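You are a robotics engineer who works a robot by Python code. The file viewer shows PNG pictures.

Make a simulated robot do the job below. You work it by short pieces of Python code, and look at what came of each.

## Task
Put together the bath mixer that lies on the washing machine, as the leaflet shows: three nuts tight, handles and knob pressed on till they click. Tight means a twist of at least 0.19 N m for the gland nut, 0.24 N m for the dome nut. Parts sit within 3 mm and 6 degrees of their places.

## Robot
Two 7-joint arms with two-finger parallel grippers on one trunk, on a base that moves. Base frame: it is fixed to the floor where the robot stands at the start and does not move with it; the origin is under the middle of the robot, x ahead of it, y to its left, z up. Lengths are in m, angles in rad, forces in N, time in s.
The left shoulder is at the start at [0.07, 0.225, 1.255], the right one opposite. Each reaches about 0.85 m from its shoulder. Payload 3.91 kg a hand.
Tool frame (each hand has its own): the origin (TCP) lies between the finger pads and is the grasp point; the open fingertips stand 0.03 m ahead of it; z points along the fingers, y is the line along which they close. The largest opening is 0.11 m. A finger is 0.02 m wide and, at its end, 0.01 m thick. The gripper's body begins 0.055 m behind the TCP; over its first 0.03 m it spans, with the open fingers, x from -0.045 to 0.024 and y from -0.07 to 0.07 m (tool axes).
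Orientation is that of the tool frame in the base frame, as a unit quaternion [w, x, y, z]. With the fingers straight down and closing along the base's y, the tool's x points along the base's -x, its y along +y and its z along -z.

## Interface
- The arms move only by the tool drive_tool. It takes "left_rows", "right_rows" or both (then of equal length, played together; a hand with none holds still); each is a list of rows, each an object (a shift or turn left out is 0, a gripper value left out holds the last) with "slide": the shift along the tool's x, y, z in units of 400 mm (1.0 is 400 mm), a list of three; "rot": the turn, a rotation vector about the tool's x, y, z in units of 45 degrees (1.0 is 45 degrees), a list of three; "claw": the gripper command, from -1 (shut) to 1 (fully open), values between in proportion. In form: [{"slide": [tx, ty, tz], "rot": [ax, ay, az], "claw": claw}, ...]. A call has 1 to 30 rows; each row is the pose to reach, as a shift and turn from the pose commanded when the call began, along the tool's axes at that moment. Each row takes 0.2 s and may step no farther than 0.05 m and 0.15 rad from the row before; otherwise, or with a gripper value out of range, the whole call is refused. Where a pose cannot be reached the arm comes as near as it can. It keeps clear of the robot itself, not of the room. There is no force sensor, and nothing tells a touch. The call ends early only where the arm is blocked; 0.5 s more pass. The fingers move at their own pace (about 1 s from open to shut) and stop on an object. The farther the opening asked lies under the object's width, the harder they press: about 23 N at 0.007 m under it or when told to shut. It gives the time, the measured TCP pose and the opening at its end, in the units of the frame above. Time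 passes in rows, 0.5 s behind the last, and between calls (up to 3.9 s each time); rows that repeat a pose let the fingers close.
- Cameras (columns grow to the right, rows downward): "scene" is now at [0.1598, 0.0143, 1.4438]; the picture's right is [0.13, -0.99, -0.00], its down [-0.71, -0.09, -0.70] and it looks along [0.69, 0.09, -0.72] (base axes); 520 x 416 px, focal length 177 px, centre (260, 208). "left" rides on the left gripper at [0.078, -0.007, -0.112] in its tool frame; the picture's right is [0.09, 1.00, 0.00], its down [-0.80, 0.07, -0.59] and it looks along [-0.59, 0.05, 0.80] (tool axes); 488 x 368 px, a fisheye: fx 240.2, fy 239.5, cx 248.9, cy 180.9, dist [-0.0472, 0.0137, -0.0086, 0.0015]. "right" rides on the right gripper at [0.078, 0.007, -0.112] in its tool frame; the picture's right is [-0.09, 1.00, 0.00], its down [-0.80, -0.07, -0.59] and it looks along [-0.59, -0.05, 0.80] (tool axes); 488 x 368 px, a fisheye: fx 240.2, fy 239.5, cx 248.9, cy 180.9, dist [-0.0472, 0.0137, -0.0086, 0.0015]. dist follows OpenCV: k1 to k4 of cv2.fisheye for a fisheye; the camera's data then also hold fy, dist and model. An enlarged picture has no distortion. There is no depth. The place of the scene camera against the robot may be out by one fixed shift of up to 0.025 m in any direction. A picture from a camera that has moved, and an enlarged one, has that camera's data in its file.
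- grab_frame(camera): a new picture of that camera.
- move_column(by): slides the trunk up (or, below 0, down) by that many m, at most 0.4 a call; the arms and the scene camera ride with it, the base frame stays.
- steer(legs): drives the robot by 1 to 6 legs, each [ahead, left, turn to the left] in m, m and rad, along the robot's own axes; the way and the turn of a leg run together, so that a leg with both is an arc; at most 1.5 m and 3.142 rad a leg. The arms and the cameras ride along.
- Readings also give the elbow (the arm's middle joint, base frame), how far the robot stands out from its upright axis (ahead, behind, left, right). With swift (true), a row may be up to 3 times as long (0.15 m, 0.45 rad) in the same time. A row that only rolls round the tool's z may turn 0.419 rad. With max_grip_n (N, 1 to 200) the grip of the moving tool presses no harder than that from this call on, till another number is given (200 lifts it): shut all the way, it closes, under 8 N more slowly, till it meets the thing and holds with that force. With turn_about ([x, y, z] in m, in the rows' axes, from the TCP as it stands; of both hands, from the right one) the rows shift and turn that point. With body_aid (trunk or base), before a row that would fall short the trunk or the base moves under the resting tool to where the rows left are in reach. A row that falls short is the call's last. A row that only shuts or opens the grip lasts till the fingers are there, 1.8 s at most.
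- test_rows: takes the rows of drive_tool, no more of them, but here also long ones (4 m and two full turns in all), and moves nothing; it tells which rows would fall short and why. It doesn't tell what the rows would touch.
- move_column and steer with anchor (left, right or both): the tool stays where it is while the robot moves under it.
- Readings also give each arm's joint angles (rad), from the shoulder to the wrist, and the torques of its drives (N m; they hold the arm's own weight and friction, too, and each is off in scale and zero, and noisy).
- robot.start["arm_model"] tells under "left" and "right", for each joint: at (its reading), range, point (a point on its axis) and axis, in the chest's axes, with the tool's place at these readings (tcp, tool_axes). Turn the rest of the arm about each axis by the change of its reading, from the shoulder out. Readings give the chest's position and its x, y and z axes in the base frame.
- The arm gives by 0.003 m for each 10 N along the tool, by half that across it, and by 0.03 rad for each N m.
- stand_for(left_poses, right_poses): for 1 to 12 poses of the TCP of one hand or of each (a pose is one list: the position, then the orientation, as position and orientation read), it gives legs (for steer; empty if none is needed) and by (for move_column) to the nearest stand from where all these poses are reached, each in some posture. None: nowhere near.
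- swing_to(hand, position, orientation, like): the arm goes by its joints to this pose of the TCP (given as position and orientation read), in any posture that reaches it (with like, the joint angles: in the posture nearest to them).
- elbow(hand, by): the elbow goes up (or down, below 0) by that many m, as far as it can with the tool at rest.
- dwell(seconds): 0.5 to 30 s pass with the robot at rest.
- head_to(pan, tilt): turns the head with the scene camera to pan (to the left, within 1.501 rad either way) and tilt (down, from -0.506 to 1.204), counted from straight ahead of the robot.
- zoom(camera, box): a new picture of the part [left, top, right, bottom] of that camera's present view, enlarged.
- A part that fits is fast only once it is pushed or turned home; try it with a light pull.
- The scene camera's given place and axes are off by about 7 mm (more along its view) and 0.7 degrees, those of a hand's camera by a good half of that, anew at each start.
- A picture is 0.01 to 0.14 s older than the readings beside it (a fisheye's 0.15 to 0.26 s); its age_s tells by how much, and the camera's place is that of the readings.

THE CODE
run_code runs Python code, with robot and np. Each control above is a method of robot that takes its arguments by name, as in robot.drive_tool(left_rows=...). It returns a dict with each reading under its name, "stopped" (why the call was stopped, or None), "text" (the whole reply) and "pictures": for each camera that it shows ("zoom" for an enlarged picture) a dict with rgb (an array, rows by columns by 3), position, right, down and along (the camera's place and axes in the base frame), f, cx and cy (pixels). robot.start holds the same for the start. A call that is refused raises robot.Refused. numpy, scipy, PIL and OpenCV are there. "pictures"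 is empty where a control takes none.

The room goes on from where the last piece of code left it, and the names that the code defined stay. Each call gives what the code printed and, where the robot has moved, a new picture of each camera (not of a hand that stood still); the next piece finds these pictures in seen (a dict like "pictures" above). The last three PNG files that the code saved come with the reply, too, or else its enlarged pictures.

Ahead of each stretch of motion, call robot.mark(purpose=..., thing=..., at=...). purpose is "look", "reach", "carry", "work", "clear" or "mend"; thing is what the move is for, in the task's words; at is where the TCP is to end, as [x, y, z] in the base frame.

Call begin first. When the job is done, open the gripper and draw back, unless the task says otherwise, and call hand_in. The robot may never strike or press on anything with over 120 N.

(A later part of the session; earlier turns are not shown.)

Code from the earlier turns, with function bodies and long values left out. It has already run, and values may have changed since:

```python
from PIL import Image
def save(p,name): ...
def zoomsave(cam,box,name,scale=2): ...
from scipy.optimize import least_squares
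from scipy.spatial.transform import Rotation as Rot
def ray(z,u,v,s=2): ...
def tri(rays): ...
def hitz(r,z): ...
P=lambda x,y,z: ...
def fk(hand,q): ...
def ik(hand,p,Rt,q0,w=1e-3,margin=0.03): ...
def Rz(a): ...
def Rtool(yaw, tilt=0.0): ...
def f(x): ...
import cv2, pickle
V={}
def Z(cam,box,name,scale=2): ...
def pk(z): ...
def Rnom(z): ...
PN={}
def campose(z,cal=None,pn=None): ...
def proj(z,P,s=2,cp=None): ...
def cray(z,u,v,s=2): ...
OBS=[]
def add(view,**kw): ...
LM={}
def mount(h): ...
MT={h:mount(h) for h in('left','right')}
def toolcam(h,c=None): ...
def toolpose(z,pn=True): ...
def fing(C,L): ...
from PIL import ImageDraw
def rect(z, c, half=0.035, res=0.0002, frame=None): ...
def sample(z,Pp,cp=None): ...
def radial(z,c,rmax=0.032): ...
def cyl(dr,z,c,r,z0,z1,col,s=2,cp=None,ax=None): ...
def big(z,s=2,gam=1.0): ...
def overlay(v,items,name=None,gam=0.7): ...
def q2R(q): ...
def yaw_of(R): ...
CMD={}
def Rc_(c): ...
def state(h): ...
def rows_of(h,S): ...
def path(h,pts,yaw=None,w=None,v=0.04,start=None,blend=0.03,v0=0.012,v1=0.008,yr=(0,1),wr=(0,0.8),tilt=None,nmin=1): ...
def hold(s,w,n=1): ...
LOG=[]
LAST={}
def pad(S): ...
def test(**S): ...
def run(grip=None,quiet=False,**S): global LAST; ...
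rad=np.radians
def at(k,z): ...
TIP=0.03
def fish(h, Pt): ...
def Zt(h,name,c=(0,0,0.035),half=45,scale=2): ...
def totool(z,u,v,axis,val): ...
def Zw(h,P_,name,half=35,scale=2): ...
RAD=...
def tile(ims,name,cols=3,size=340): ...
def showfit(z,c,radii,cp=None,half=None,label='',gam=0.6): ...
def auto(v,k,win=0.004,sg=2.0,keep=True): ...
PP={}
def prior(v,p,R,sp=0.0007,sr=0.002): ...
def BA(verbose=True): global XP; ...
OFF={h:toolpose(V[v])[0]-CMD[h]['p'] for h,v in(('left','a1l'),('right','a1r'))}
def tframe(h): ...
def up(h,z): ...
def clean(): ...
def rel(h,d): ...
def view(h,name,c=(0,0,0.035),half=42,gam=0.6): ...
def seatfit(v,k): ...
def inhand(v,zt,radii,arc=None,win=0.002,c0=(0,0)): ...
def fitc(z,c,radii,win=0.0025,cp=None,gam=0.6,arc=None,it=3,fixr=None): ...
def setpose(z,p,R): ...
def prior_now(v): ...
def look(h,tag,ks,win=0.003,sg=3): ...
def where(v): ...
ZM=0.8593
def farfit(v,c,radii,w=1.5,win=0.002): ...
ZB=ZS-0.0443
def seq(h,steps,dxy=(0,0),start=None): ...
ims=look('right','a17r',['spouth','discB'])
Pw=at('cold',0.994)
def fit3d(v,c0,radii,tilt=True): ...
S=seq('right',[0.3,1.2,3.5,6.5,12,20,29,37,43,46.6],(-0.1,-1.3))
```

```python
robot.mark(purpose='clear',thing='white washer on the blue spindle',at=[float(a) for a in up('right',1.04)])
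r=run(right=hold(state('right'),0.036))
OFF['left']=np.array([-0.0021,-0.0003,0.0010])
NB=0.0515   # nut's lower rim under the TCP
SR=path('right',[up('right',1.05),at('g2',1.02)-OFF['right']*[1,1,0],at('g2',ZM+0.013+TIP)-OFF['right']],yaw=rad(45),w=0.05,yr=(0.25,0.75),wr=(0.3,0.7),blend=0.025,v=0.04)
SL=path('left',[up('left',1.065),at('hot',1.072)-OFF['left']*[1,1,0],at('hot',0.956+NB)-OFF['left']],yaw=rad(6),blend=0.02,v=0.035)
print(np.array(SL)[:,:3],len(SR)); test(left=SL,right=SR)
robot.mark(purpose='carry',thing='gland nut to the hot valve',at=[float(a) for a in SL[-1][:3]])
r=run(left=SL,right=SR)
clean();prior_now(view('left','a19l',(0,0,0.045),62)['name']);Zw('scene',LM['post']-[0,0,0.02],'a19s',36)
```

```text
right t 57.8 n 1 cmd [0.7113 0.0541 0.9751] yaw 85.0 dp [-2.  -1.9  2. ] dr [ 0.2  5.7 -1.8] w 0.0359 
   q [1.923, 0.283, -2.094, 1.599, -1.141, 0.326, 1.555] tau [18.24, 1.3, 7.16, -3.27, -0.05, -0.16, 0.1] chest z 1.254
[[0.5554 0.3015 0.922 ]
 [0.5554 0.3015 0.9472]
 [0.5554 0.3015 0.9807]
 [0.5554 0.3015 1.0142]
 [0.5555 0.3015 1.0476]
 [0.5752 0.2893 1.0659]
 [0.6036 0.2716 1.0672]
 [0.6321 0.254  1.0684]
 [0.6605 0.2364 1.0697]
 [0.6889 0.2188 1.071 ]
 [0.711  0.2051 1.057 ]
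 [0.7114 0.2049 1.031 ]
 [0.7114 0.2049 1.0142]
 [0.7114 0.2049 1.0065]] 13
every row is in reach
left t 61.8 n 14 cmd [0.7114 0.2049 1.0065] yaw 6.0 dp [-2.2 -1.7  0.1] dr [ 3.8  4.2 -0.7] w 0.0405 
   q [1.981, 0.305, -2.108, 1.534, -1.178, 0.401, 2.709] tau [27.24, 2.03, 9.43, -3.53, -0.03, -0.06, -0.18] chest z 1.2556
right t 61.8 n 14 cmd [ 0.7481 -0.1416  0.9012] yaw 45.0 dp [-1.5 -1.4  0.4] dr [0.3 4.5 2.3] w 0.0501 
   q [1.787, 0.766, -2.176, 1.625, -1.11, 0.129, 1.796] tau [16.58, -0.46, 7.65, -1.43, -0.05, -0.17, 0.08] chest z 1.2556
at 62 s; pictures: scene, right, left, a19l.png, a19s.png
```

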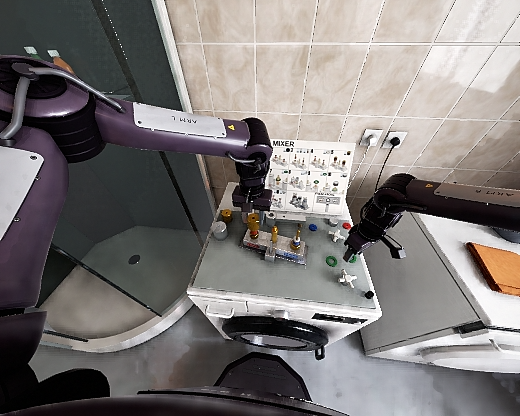

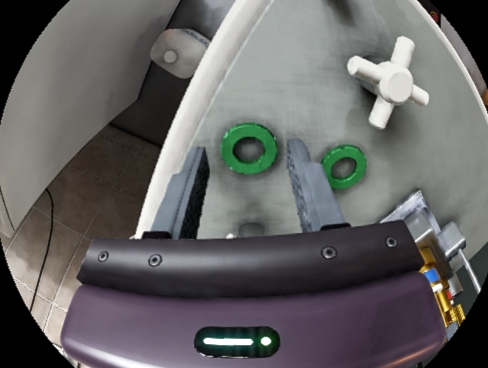

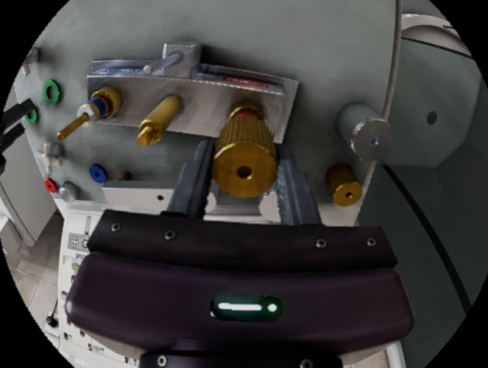

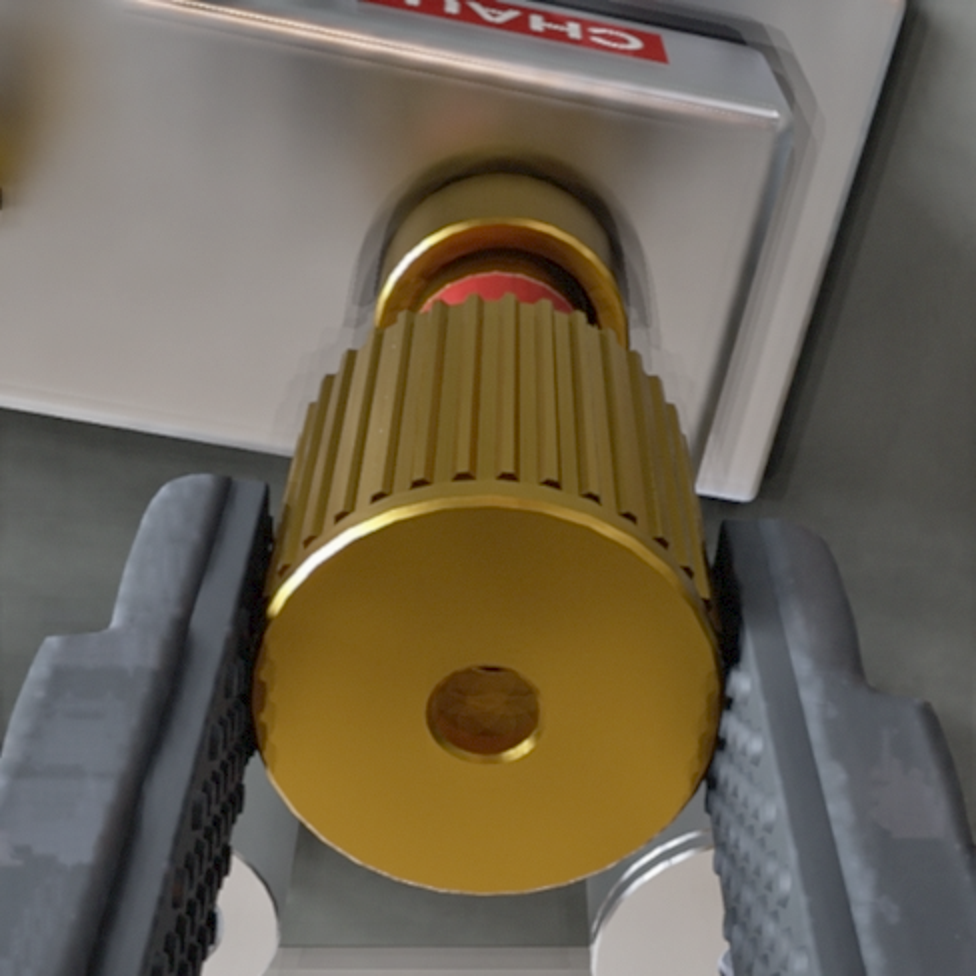

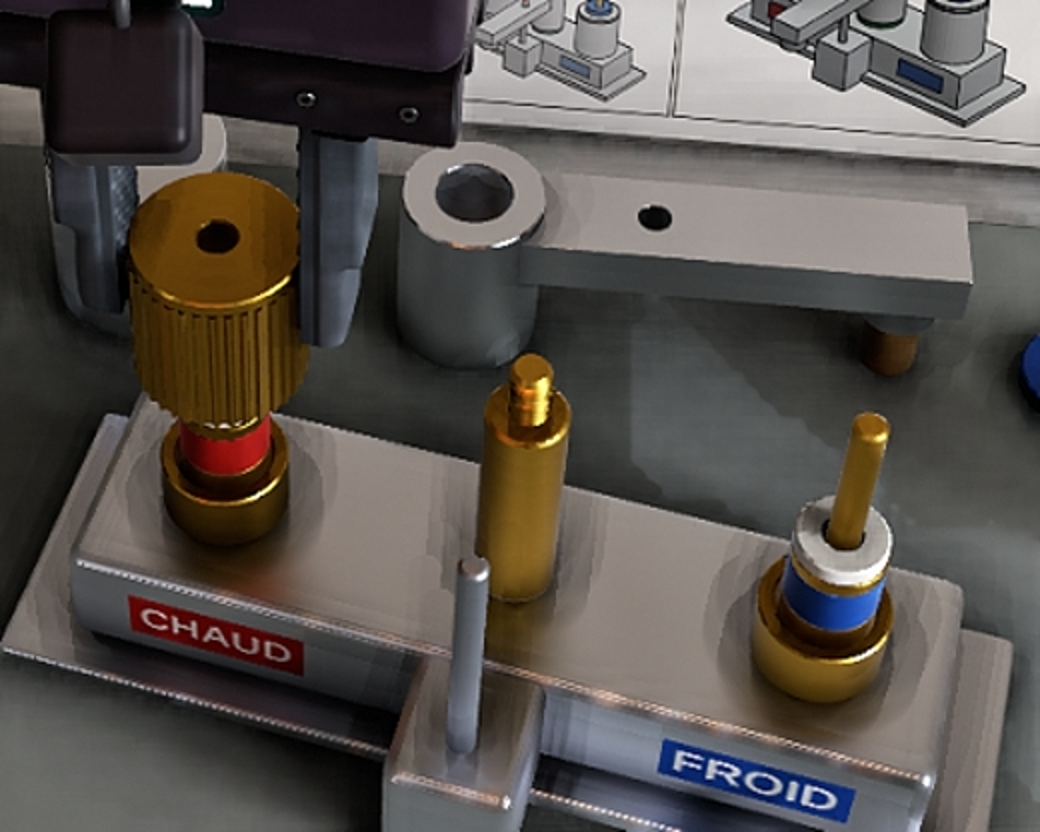

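```python
RAD['post']=[0.0038]; RAD['nutB']=[0.0049,0.0199]
ims=look('left','a19l',['shr1','nutB','discB','g1','post','spouth'])
BA(1); where('a19l')
Zw('left',LM['hot'],'a19l_hot',26,1)
z=V['a19l_hot']; a0=np.pi+CMD['left']['yaw']
c,rr,e=fitc(z,LM['hot'],[0.0152],win=0.001,arc=(a0-1.2,a0+1.2)); print('seat rim',(c-LM['hot'])*1e3); ims.append(showfit(z,c,rr))
c,rr,e=fitc(z,LM['hot']-[0,0,0.0175],[0.016],win=0.001,arc=(a0-1.2,a0+1.2)); print('seat foot',(c-LM['hot'])*1e3); ims.append(showfit(z,c,rr))
for v in('a10l','a19l'): x=fit3d(v,[0,0,-0.008],[0.0051,0.0199],False)
b=inhand('a19l',-0.008,[0.0051,0.0199]); print('nut-seat',(b-LM['hot'])*1e3)
# scene camera: align on the post, then read the stem top and the nut's hole
def sceneloc(v,obs):
    z=V[v]; PN.pop(pk(z),None)
    def f(n): return np.r_[np.concatenate([proj(z,LM[k],cp=campose(z,pn=n))-uv for k,uv in obs.items()])/1.5,n[:3]/0.001,n[3:]/0.002]
    s=least_squares(f,np.zeros(6),x_scale=1e-3); PN[pk(z)]=s.x; return np.round(s.fun[:-6]*1.5,1)
def hitx(r_,x): o,d=r_; return o+d*(x-o[0])/d[0]
print(sceneloc('a18s',dict(post=(533,370),rod=(475,567),spout=(475,192),spouth=(654,217),shr2=(134,139))),'stem H',hitx(cray(V['a18s'],220,269),LM['hot'][0]))
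print(sceneloc('a19s',dict(post=(531,371),rod=(473,570),spout=(475,192),spouth=(654,217))),'nut',hitx(cray(V['a19s'],217,237),b[0]),b,'stem C',hitx(cray(V['a19s'],871,426),LM['cold'][0]),LM['hot'],LM['cold'])
clean();tile(ims,'fits',4,260)
```

```text
a19l_shr1 shr1 d [-0.86 -0.38  0.  ] dia [ 9.34 50.82] err 0.05
a19l_nutB nutB d [-0.38  0.37  0.  ] dia [10.23 39.83] err 0.08
a19l_discB discB d [ 0.03 -0.14  0.  ] dia [ 8.68 31.97] err 0.07
a19l_g1 g1 d [-0.48  0.06  0.  ] dia [21.31 37.31] err 0.07
a19l_post post d [-0.44  0.16  0.  ] dia [7.86] err 0.02
a19l_spouth spouth d [-0.32 -0.15  0.  ] dia [8.95] err 0.06
cost 103.10679677716743 557 XP [0.9314 9.6926] [0.0715 0.0744]
left [ 2.35 -3.58 -3.64  3.1   0.15  1.49] [0.25 0.28 0.37 1.64 1.4  1.15]
right [ 0.84 -6.63  8.67 -5.99  1.35  3.78] [0.21 0.24 0.34 1.44 1.27 1.04]
scene [ 0.52 13.22  0.27  2.06 -5.04 -0.43] [1.31 1.24 0.8  1.91 1.98 1.36]
a19l tcp [0.7097 0.2038 1.0072] z axis [-0.0017  0.0022 -1.    ] yaw 6.0 off [-1.61 -1.13  0.75]
seat rim [0.1892 0.1042 0.    ]
seat foot [  0.4548   0.1235 -17.5   ]
a10l [-0.58 -0.12 -8.05] tilt deg [ 0. -0.] 198 148.8
a19l [-0.77 -0.13 -7.75] tilt deg [-0.  0.] 216 132.2
in hand [-0.5895 -0.1092 -8.    ] [10.2559 39.8727] 0.07
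nut-seat [-0.0162 -1.0061 82.1362]
[ 0.3 -1.2  0.3  0.  -1.6  0.8  0.9  0.5  0.  -0.1] stem H [0.7092 0.2038 0.9876]
[ 0.4 -0.8  0.1 -1.2 -1.5  1.3  1.   0.9] nut [0.7092 0.2037 0.9993] [0.7092 0.2036 0.9992] stem C [0.7095 0.0546 0.9874] [0.7092 0.2046 0.9171] [0.7095 0.0544 0.9172]
at 62 s; pictures: fits.png
```

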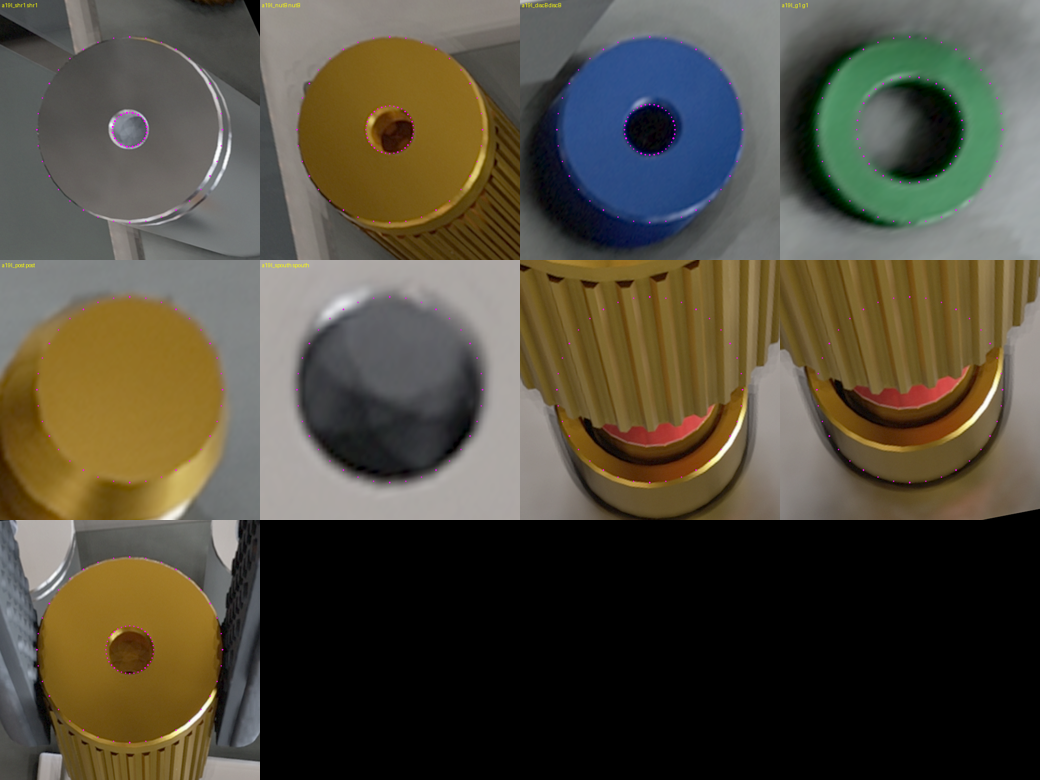

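```python
s0=state('left'); S=[]
for d,dy in[(3,.3),(6,.3),(9,.3),(13,.4),(19,.7),(26,1.0),(32,1.0),(36,1.0),(38.5,1.0),(40.2,1.0)]:
    S+=seq('left',[d],(0.1,dy),s0)
robot.mark(purpose='carry',thing='gland nut onto the hot valve',at=[float(a) for a in S[-1][:3]])
r=run(left=S)
def stemshow(v):
    x=fit3d(v,[0,0,-0.008],[0.0199],False); return x
clean();prior_now(view('left','a20l',(0,0,0.02),66)['name']);ims=[];inhand('a20l',-0.008,[0.0199]);Zw('scene',LM['post']-[0,0,0.02],'a20s',36)
```

```text
left t 63.9 n 10 cmd [0.7115 0.2059 0.9663] yaw 6.0 dp [-2.  -0.6  2.9] dr [ 3.9  2.2 -0.7] w 0.0405 
   q [1.88, 0.312, -2.093, 1.51, -1.166, 0.316, 2.691] tau [24.77, 2.37, 8.42, -2.55, 0.01, -0.17, -0.13] chest z 1.2539
in hand [-0.5212 -0.0302 -8.    ] [39.9425] 0.07
at 64 s; pictures: scene, left, a20l.png, a20s.png
```

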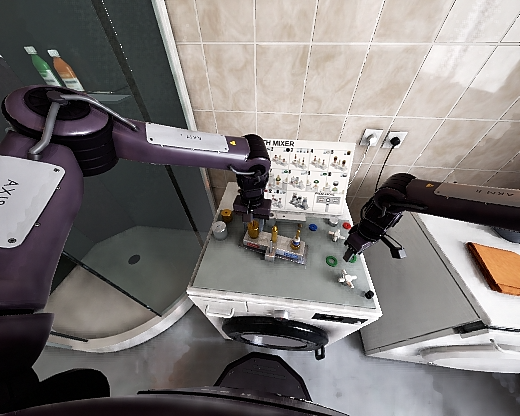

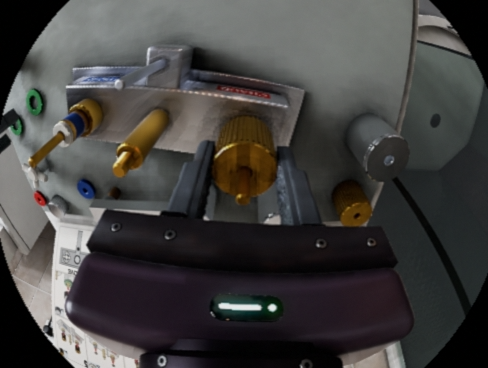

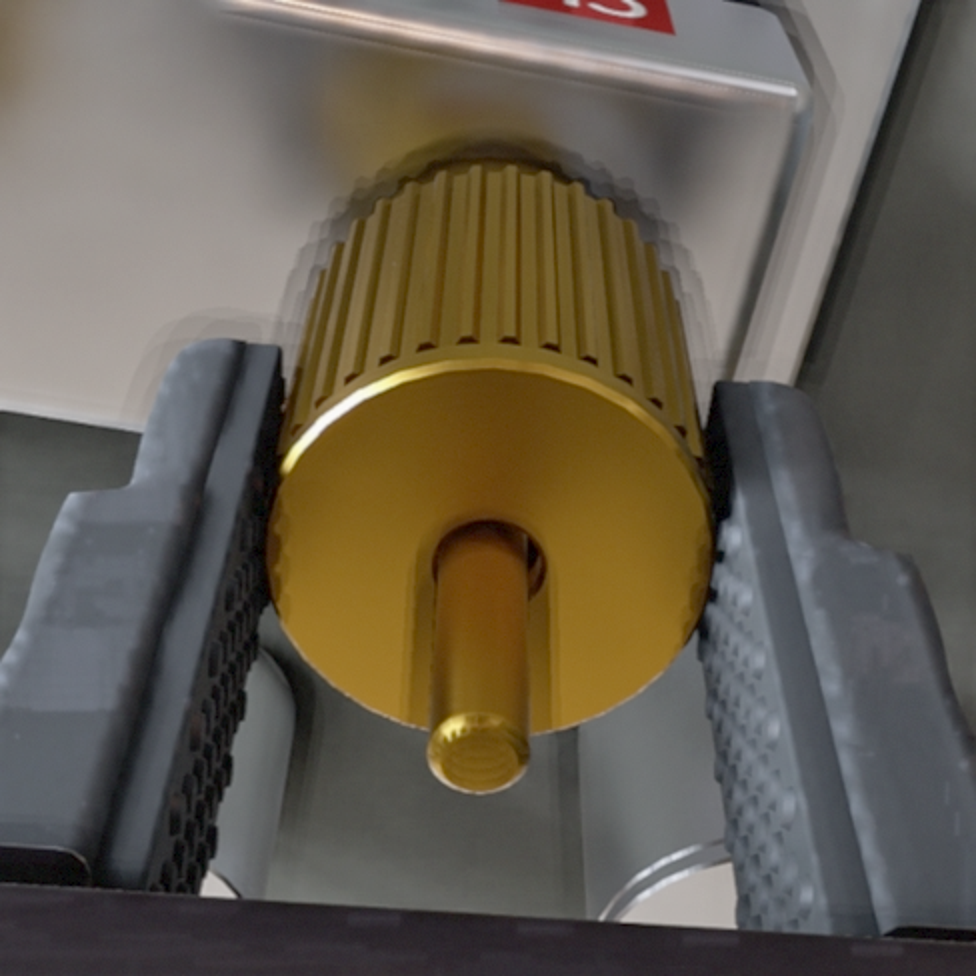

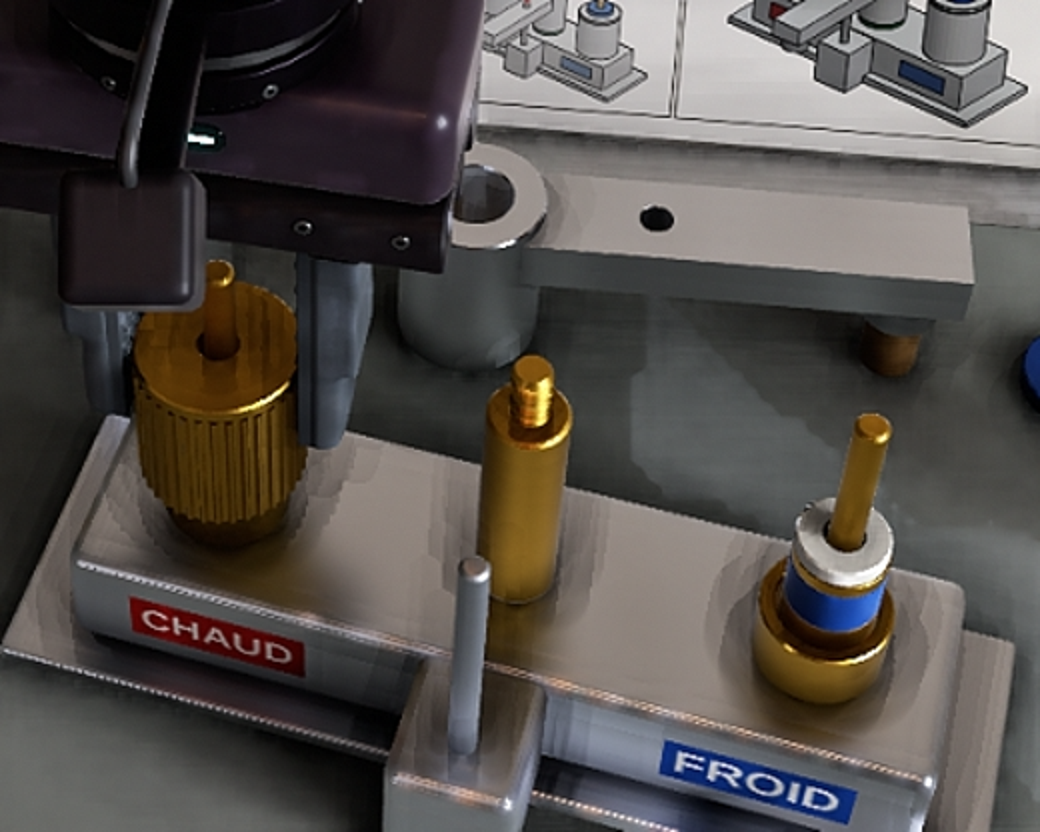

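```python
def pnp(v):
    z=V[v];k=pk(z);os_=[o for o in OBS if pk(V[o[0]])==k];t,Rm=MT[z['cam']]
    def f(n):
        res=[(proj(V[o[0]],LM[o[1]],cp=campose(V[o[0]],pn=n))-o[2:4])/o[4] for o in os_]+[n[:3]/0.0015,n[3:]/0.003]
        R=Rot.from_rotvec(n[3:]).as_matrix()@Rnom(z)@Rm.T;p=z['position']+n[:3]-R@t
        for p0,R0_,sp,sr in PP[k][1]: res+=[(p-p0)/sp,Rot.from_matrix(R@R0_.T).as_rotvec()/sr]
        return np.concatenate(res)
    s=least_squares(f,PN.get(k,np.zeros(6)),x_scale=1e-3,loss='soft_l1',f_scale=2.0);PN[k]=s.x
    print('  pnp',np.round(s.fun[:2*len(os_)],1),'sd',np.round(np.sqrt(np.diag(np.linalg.inv(s.jac.T@s.jac)))*1e3,2)); return where(v)
ims=look('left','a20l',['shr1','nutB','discB','post'])
p,R=pnp('a20l'); b=inhand('a20l',-0.008,[0.0199]); print('nut top',b,'rim',b[2]-0.0435,(b-LM['hot'])*1e3)
print('stem top',hitx(cray(V['a20l'],478,757),LM['hot'][0]))
print([ (np.round(l[1][2],4),l[6]) for l in LOG if l[0]=='left'][-6:])
print(LAST["left joints allow a turn about the tool's z of"])
```

```text
a20l_shr1 shr1 d [-0.46 -1.27  0.  ] dia [10.67 50.64] err 0.11
a20l_nutB nutB d [-0.96 -1.06  0.  ] dia [10.15 39.39] err 0.08
a20l_discB discB d [-0.25  0.92  0.  ] dia [ 8.67 31.89] err 0.07
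a20l_post post d [-0.49  1.19  0.  ] dia [7.84] err 0.02
  pnp [ 0.4  0.4  0.1 -0.2 -0.1  0.1 -0.5 -0. ] sd [0.26 0.3  0.25 1.12 1.4  1.02]
a20l tcp [0.7091 0.205  0.9693] z axis [-0.0006  0.0025 -1.    ] yaw 5.98 off [-2.39 -0.87  3.02]
in hand [-0.5212 -0.0302 -8.    ] [39.9425] 0.07
nut top [0.7085 0.205  0.9613] rim 0.9178236925276083 [-0.6256  0.3407 44.21  ]
stem top [0.7092 0.2044 0.9863]
[(np.float64(0.9519), array([25.57,  1.94,  8.49, -1.98, -0.07, -0.09, -0.14])), (np.float64(0.9519), array([26.76,  2.25,  8.95, -2.09,  0.02, -0.09, -0.19])), (np.float64(0.9397), array([18.81, -0.35,  8.38, -0.28,  0.03, -0.07, -0.16])), (np.float64(0.9105), array([18.8 , -0.55,  9.03,  0.43,  0.17, -0.02, -0.12])), (np.float64(1.0065), array([27.24,  2.03,  9.43, -3.53, -0.03, -0.06, -0.18])), (np.float64(0.9663), array([24.77,  2.37,  8.42, -2.55,  0.01, -0.17, -0.13]))]
[5.934, -0.349]
at 64 s; pictures: 265_zoom.png, 267_zoom.png, 269_zoom.png
```

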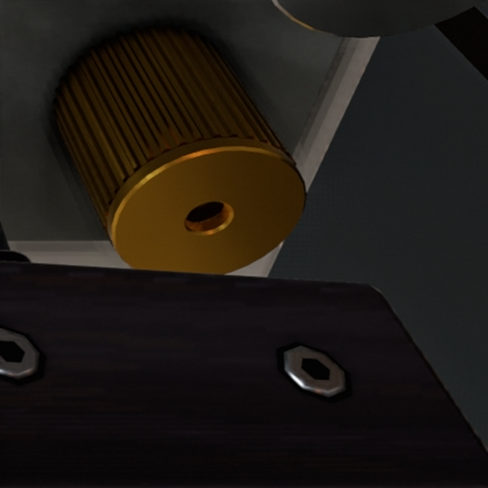

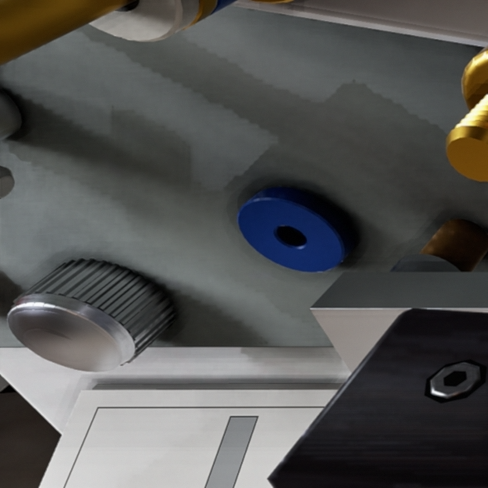

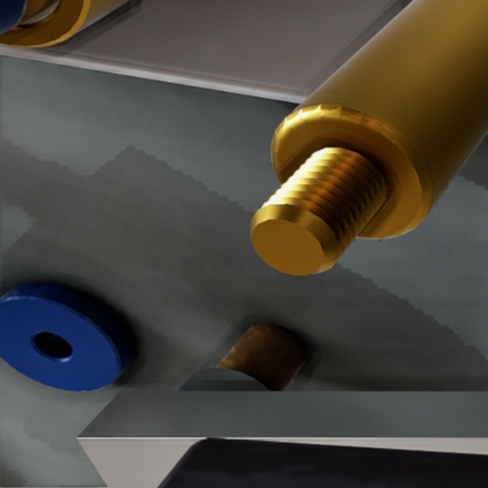

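```python
def rows_of(h,S):
    c=CMD[h];R=Rc_(c);out=[]
    for s in S:
        Rt=Rot.from_rotvec(s[5:8]).as_matrix()@Rtool(s[3])
        rv=Rot.from_matrix(R.T@Rt).as_rotvec()
        if np.abs(s[5:8]).max()<1e-9 and np.abs(c['tilt']).max()<1e-9: rv=np.array([0,0,-(s[3]-c['yaw'])])
        out.append(dict(slide=[float(a) for a in R.T@(s[:3]-c['p'])/0.4],rot=[float(a) for a in rv/(np.pi/4)],claw=float(np.clip(s[4]/0.055-1,-1,1))))
    return out
def turn(h,ang,dz=0.0,ecc=(0,0),step=0.36,shift=(0,0),start=None,w=None,ecc1=None):
    """turn by ang (rad, + = anticlockwise from above) about the upright line through ecc (mm, level tool frame), sinking dz mm"""
    s0=state(h) if start is None else np.array(start,float); e=np.array([ecc[0],ecc[1],0])*1e-3; e1=e if ecc1 is None else np.array([ecc1[0],ecc1[1],0])*1e-3
    ax=s0[:3]+Rz(s0[3])@e
    for n in range(1,60):
        st=np.array([min(1,0.5+0.5*i,0.5+0.5*(n-1-i)) for i in range(n)])*step
        if st.sum()>=abs(ang): break
    out=[]
    for i,fr in enumerate(np.cumsum(st)/st.sum()):
        s=s0.copy(); s[3]+=ang*fr; k=min(1,(i+1)/2)
        s[:3]=ax-Rz(s[3])@(e+(e1-e)*fr)+np.array([shift[0]*k,shift[1]*k,-dz*fr])*1e-3
        if w is not None: s[4]=w
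        out.append(s)
    return out
robot.mark(purpose='work',thing='screw on the hot gland nut',at=[0.7092,0.2046,0.966])
S=turn('left',-rad(186),dz=1.3,ecc=(-0.55,-0.08),shift=(0.4,-0.2))
try: r=run(left=S)
except robot.Refused as e:
    print('refused',e)
    S=turn('left',-rad(186),dz=1.3,ecc=(-0.55,-0.08),shift=(0.4,-0.2),step=0.147); r=run(left=S)
clean();prior_now(view('left','a21l',(0,0,0.02),66)['name']);ims=[];inhand('a21l',-0.008,[0.0199]);Zw('scene',LM['post']-[0,0,0.02],'a21s',36)
```

```text
left t 66.5 n 11 cmd [0.7108 0.2055 0.965 ] yaw -180.0 dp [-2.3  0.4  0.5] dr [6. 4. 4.] w 0.0401 
   q [1.953, 0.269, -2.213, 1.536, -1.051, 0.384, -0.489] tau [27.76, 2.4, 8.16, -4.25, -0.28, -0.21, -0.11] chest z 1.2546
in hand [-1.1563 -0.1229 -8.    ] [39.6688] 0.06
at 67 s; pictures: scene, left, a21l.png, a21s.png
```

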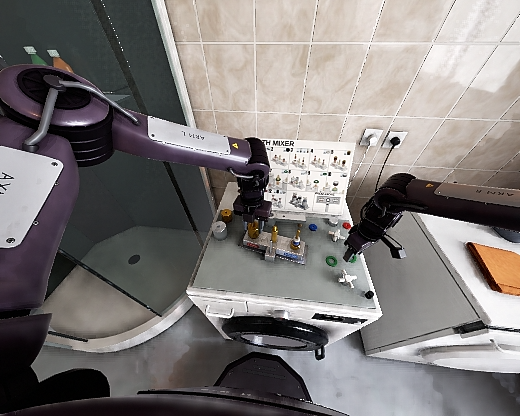

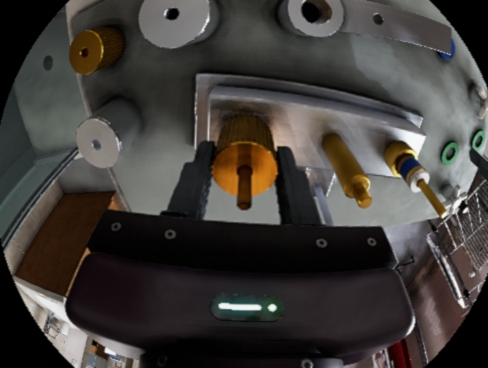

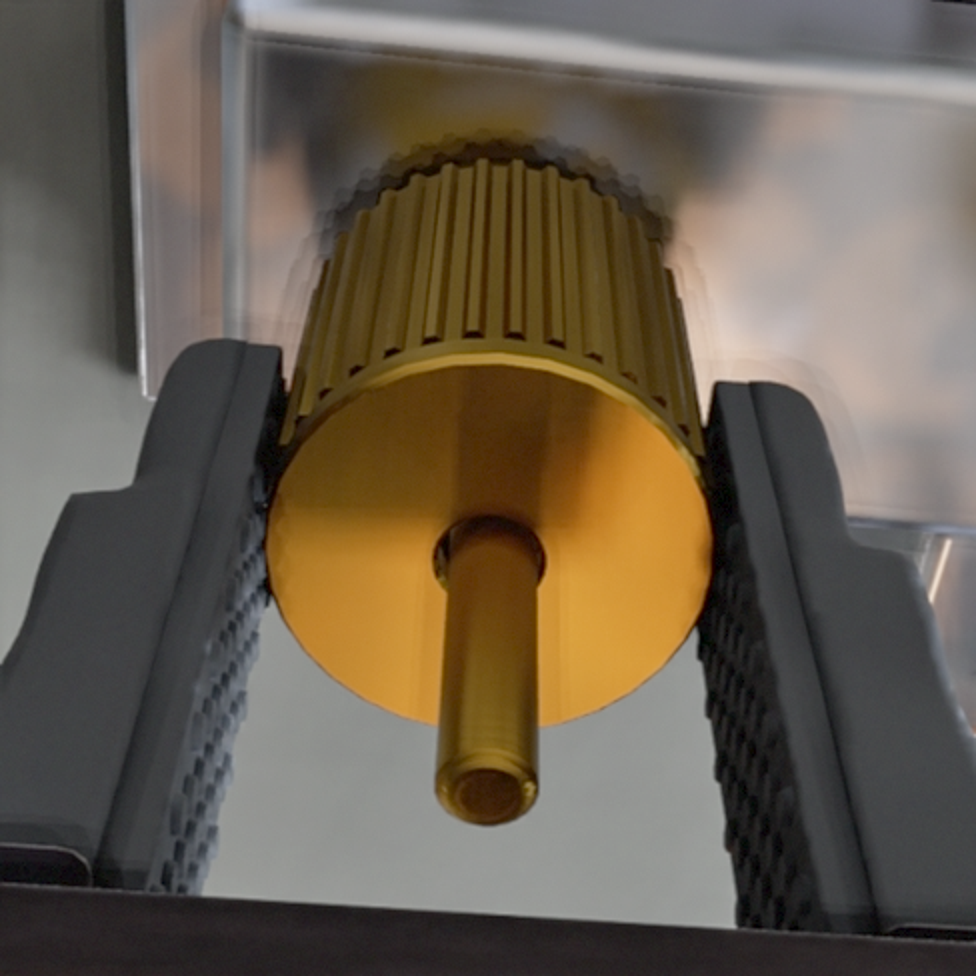

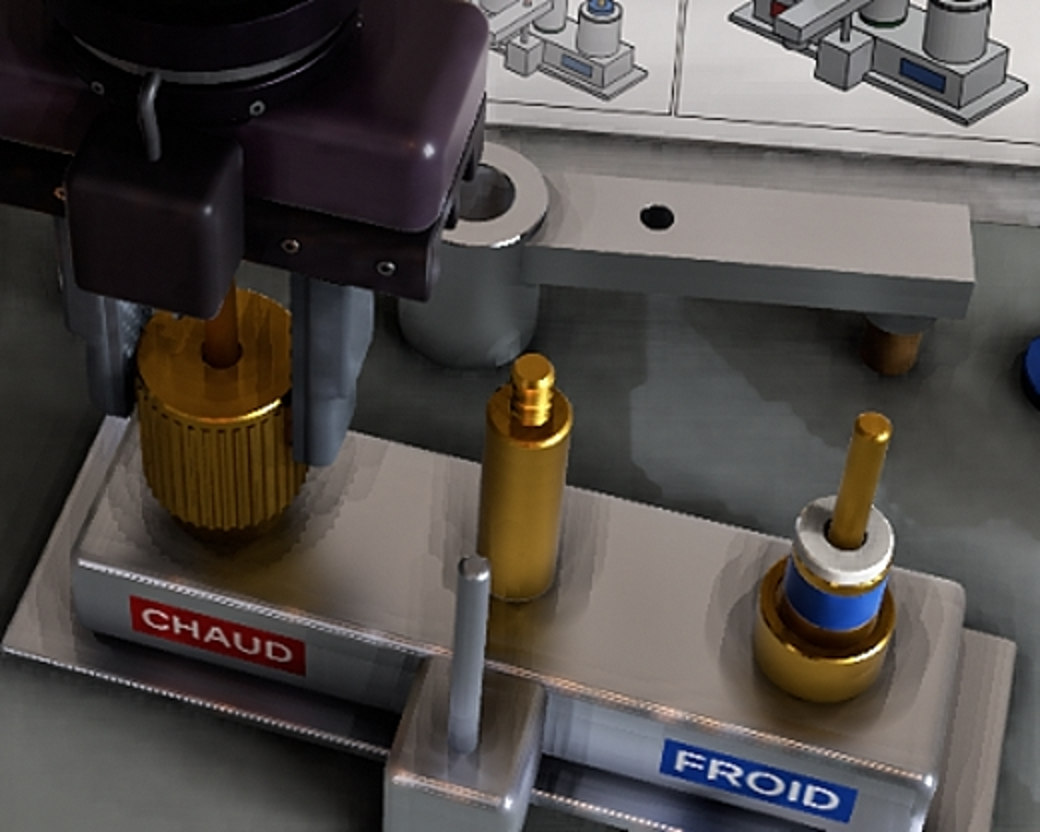

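```python
ims=look('left','a21l',['shr1','nutB','post','spouth'])
p,R=pnp('a21l'); x=fit3d('a21l',[0,0,-0.008],[0.0199],False); x0=fit3d('a20l',[0,0,-0.008],[0.0199],False)
for v in('a20l','a21l'):
    z=V[v];p,R=toolpose(z); 
    for dz in (0,):
        c,rr,e=fitc(z,at('hot',0.960),[0.0199],win=0.003)
    # height at which the top circle is centred on the seat's axis
    o,d=cray(z,*proj(z,c)); dh=d[:2]/np.linalg.norm(d[:2]); t=((LM['hot'][:2]-o[:2])@dh)/(d[:2]@dh); print(v,'nut top on axis',o+t*d)
print(sceneloc('a20s',dict(post=(533,372),rod=(474,569),spouth=(656,218))),hitx(cray(V['a20s'],220,343),LM['hot'][0]))
print(sceneloc('a21s',dict(post=(534,371),rod=(473,568),spouth=(657,216))),hitx(cray(V['a21s'],222,351),LM['hot'][0]))
clean();tile(ims,'fits',4,260)
```

```text
a21l_shr1 shr1 d [ 3.09 -0.09  0.  ] dia [ 9.62 50.34] err 0.08
a21l_nutB nutB d [ 3.   -0.88  0.  ] dia [ 9.83 39.52] err 0.1
a21l_post post d [-1.89  0.44  0.  ] dia [7.98] err 0.03
a21l_spouth spouth d [-0.93 -2.    0.  ] dia [9.16] err 0.05
  pnp [ 0.   2.3  0.3  1.4  0.6 -0.8 -0.6 -0.9] sd [0.32 0.37 0.21 1.52 1.69 1.7 ]
a21l tcp [0.7087 0.2047 0.9656] z axis [-0.0052  0.0054 -1.    ] yaw -179.22 off [-2.02 -0.74  0.59]
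a21l [-0.85 -0.13 -8.47] tilt deg [0. 0.] 98 56.2
a20l [-0.72 -0.06 -7.76] tilt deg [-0. -0.] 104 56.8
a20l nut top on axis [0.7091 0.205  0.9605]
a21l nut top on axis [0.7092 0.2049 0.9556]
[-0.4 -1.3  0.3  0.   0.1  1.3] [0.7092 0.2045 0.9614]
[-1.2 -1.5  1.3  0.2 -0.1  1.4] [0.7092 0.2041 0.958 ]
at 67 s; pictures: fits.png
```

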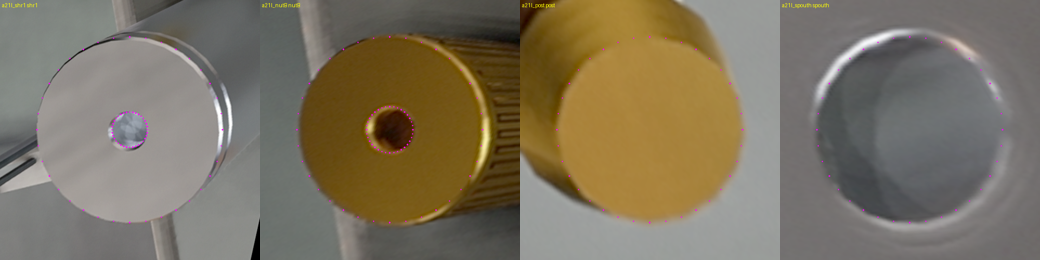

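```python
OBS[:]=[o for o in OBS if not o[0].startswith('a21l')]
S=turn('left',-rad(135),dz=3.0,ecc=(-0.7,-0.1))
r=run(left=S)
print(r["left joints allow a turn about the tool's z of"])
clean();prior_now(view('left','a22l',(0,0,0.02),66)['name']);ims=[];inhand('a22l',-0.008,[0.0199]);Zw('scene',LM['post']-[0,0,0.02],'a22s',36)
```

```text
left t 68.6 n 8 cmd [0.7119 0.2061 0.962 ] yaw -315.0 dp [-2.  -1.2  4.2] dr [-3.4  2.9  0.5] w 0.0401 
   q [2.026, 0.215, -2.346, 1.555, -0.902, 0.456, -2.777] tau [23.5, 2.12, 4.72, -2.64, -0.36, -0.04, -0.22] chest z 1.2559
[0.349, -5.934]
in hand [-1.2256 -0.0769 -8.    ] [39.7437] 0.09
at 69 s; pictures: scene, left, a22l.png, a22s.png
```

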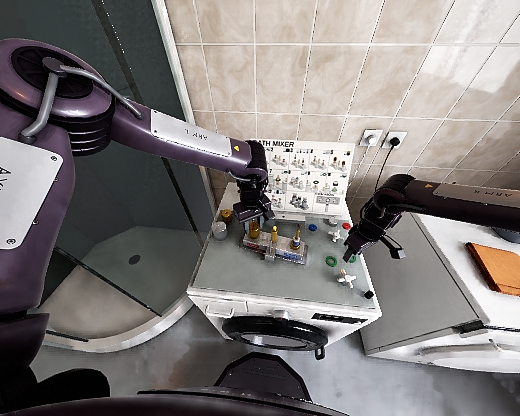

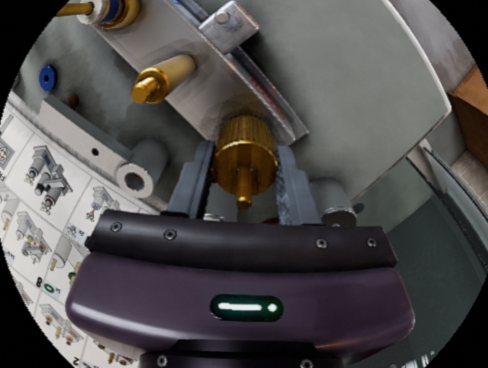

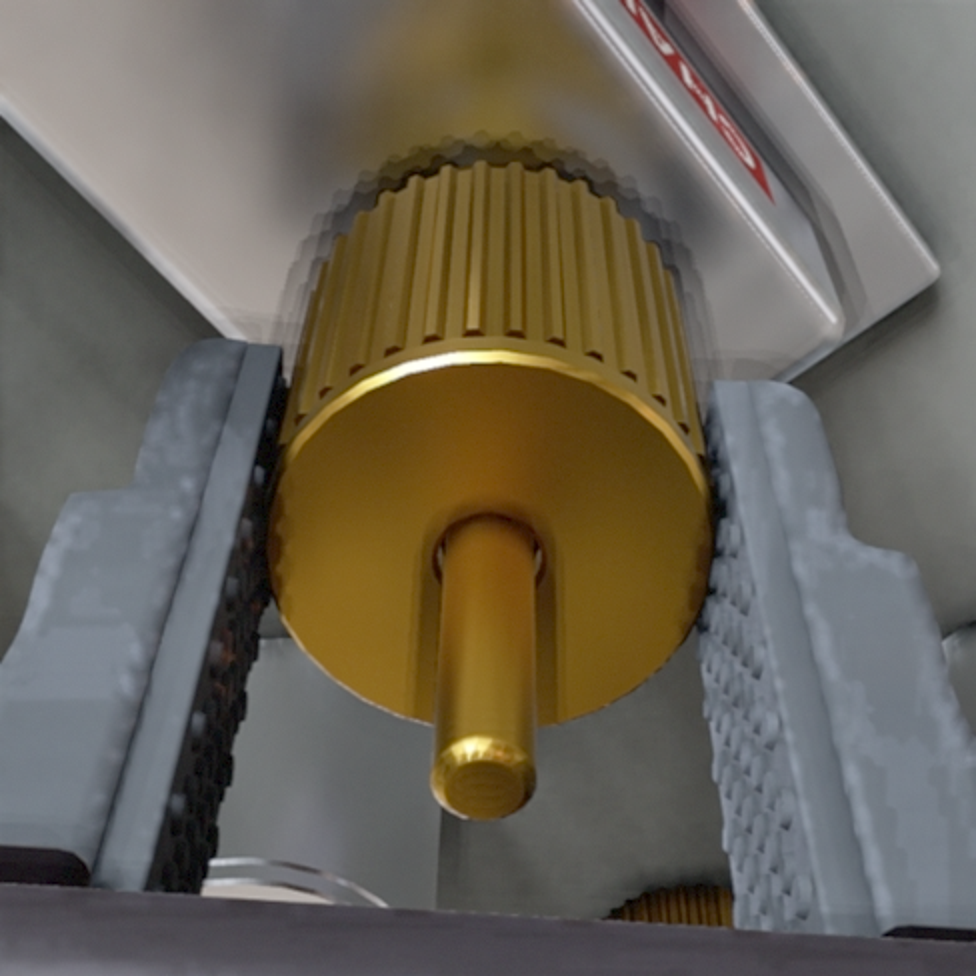

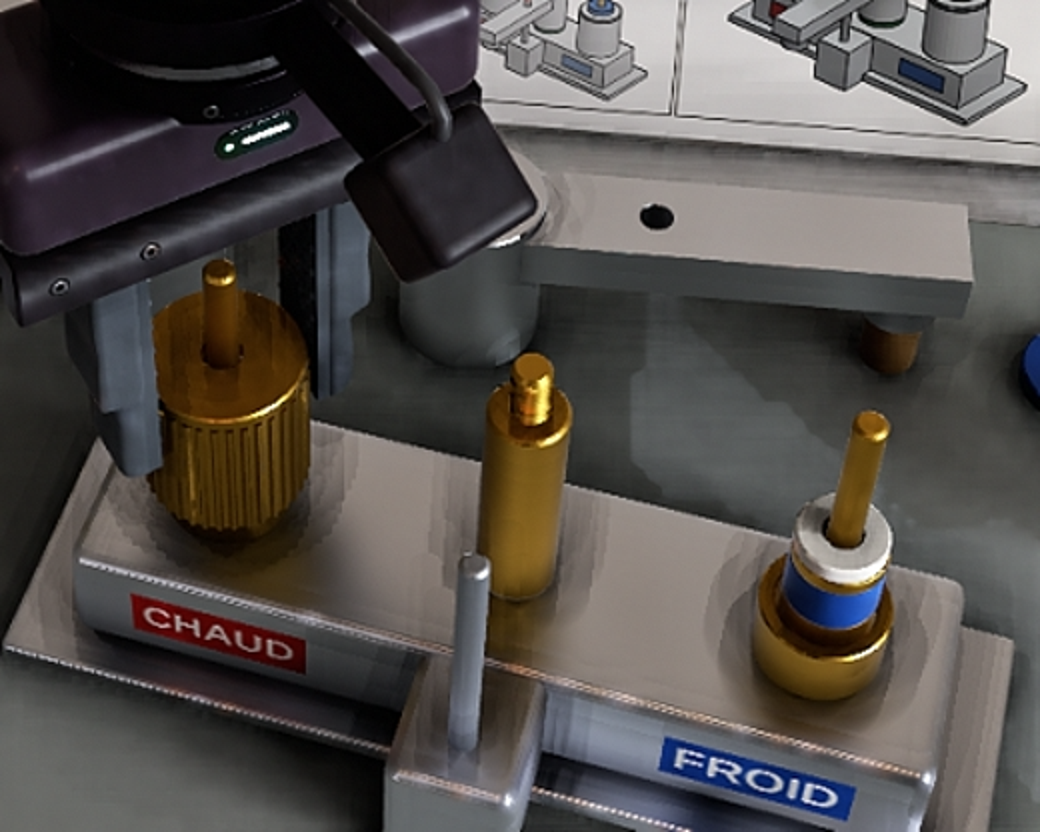

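```python
RAD['rod']=[0.0027]
def sloc(v,ks=('post','rod','spouth'),win=0.002):
    z=V[v]; obs={}
    for k in ks:
        c,rr,e=fitc(z,LM[k],RAD[k],win=win,fixr=True); obs[k]=proj(z,c)
    return sceneloc(v,obs)
def onaxis(z,c,ax):
    o,d=cray(z,*proj(z,c)); dh=d[:2]/np.linalg.norm(d[:2]); t=((ax[:2]-o[:2])@dh)/(d[:2]@dh); return o+t*d
def shift_to(v,ref,box):
    a=np.asarray(V[ref]['rgb']).astype(np.float32).mean(2); b=np.asarray(V[v]['rgb']).astype(np.float32).mean(2)
    x0,y0,x1,y1=[int(t/2) for t in box]; m=14; up_=4
    A=cv2.resize(a[y0:y1,x0:x1],None,fx=up_,fy=up_,interpolation=cv2.INTER_CUBIC); B=cv2.resize(b[max(y0-m,0):y1+m,max(x0-m,0):x1+m],None,fx=up_,fy=up_,interpolation=cv2.INTER_CUBIC)
    r_=cv2.matchTemplate(B,A,cv2.TM_CCOEFF_NORMED); iy,ix=np.unravel_index(r_.argmax(),r_.shape)
    return np.array([ix/up_-(x0-max(x0-m,0)),iy/up_-(y0-max(y0-m,0))])*2,round(float(r_.max()),2)
ims=[]
for v in('a20s','a21s','a22s'):
    print(v,sloc(v),'label',shift_to(v,'a20s',(100,570,330,690)),'froid',shift_to(v,'a20s',(650,720,880,800)))
    z=V[v]; a0=np.arctan2(*(campose(z)[0]-LM['hot'])[1::-1])
    c,rr,e=fitc(z,at('hot',0.958),[0.0202],win=0.003,arc=(a0-0.9,a0+0.9)); print('   top',onaxis(z,c,LM['hot'])); ims.append(showfit(z,c,rr))
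ims+=look('left','a22l',['spout','spouth','post','discB']);pnp('a22l');x=fit3d('a22l',[0,0,-0.008],[0.0199],False)
clean();tile(ims,'fits',4,260)
```

```text
a20s [ 1.8  2.  -1.9 -2.   0.1  0. ] label (array([0., 0.]), 1.0) froid (array([0., 0.]), 1.0)
   top [0.7089 0.2053 0.9616]
a21s [ 0.5  0.5 -0.7  1.2  0.1 -1.7] label (array([-0.5, -1.5]), 0.95) froid (array([ 0. , -1.5]), 0.94)
   top [0.7091 0.2049 0.9575]
a22s [ 1.9  1.8 -2.3 -1.1  0.3 -0.7] label (array([ 2. , -2.5]), 0.96) froid (array([-0.5, -3.5]), 0.95)
   top [0.709  0.2051 0.9576]
a22l_spout spout d [-1.29 -1.4   0.  ] dia [21.17 39.26] err 0.19
a22l_spouth spouth d [-2.02 -0.99  0.  ] dia [8.93] err 0.05
a22l_post post d [-1.43  0.14  0.  ] dia [7.82] err 0.02
a22l_discB discB d [-3.38 -0.12  0.  ] dia [ 8.72 31.49] err 0.12
  pnp [ 1.9  0.7  0.6  1.1 -1.2 -0.6 -0.3  0.9] sd [0.3  0.24 0.49 1.6  1.46 1.8 ]
a22l tcp [0.7101 0.2056 0.9656] z axis [-0.0014 -0.0003 -1.    ] yaw 45.33 off [-1.83 -0.5   3.58]
a22l [-1.33 -0.08 -7.8 ] tilt deg [-0. -0.] 83 59.7
at 69 s; pictures: fits.png
```

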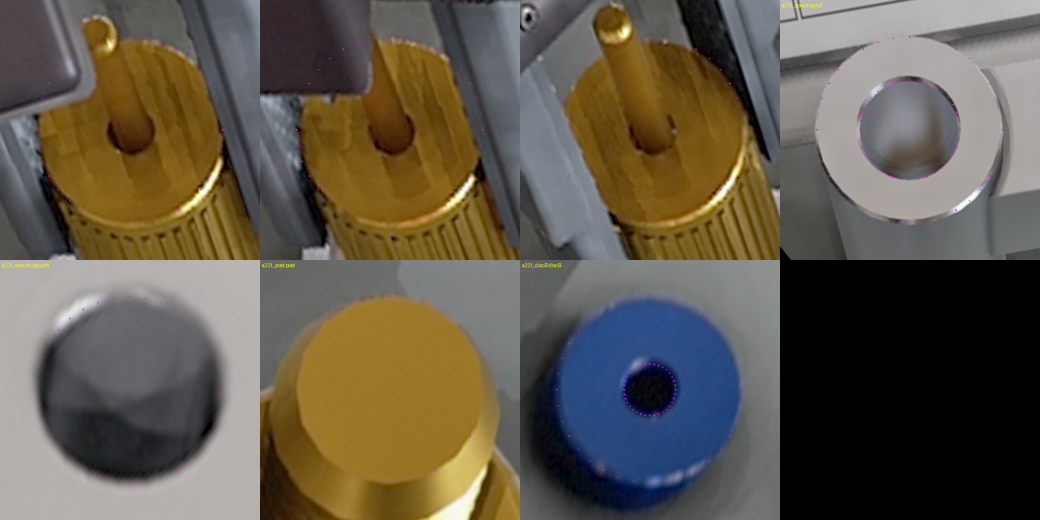

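```python
o=Image.new('RGB',(1200,1000))
for i,(v,sh) in enumerate((('a20s',(0,0)),('a21s',(-0.5,-1.5)),('a22s',(2,-2.5)))):
    im=big(V[v],8,0.6).crop((int((140+sh[0])*4),int((330+sh[1])*4),int((240+sh[0])*4),int((580+sh[1])*4))); dr=ImageDraw.Draw(im)
    for y in range(0,1000,40): dr.line([(0,y),(12,y)],fill=(255,0,255))
    o.paste(im,(400*i,0))
clean();o.save('cmp.png')
for v in('a21s','a22s'): print(v,shift_to(v,'a21s',(170,395,280,440)),shift_to(v,'a21s',(170,505,280,545)),shift_to(v,'a21s',(100,570,330,690)))
print([(np.round(np.degrees(l[1][3])),l[6]) for l in LOG if l[0]=='left'][-4:])
```

```text
a21s (array([0., 0.]), 1.0) (array([0., 0.]), 1.0) (array([0., 0.]), 1.0)
a22s (array([2.5, 0. ]), 0.9) (array([7.5, 0.5]), 0.87) (array([ 0.5, -2. ]), 0.97)
[(np.float64(6.0), array([27.24,  2.03,  9.43, -3.53, -0.03, -0.06, -0.18])), (np.float64(6.0), array([24.77,  2.37,  8.42, -2.55,  0.01, -0.17, -0.13])), (np.float64(-180.0), array([27.76,  2.4 ,  8.16, -4.25, -0.28, -0.21, -0.11])), (np.float64(-315.0), array([23.5 ,  2.12,  4.72, -2.64, -0.36, -0.04, -0.22]))]
at 69 s; pictures: cmp.png
```

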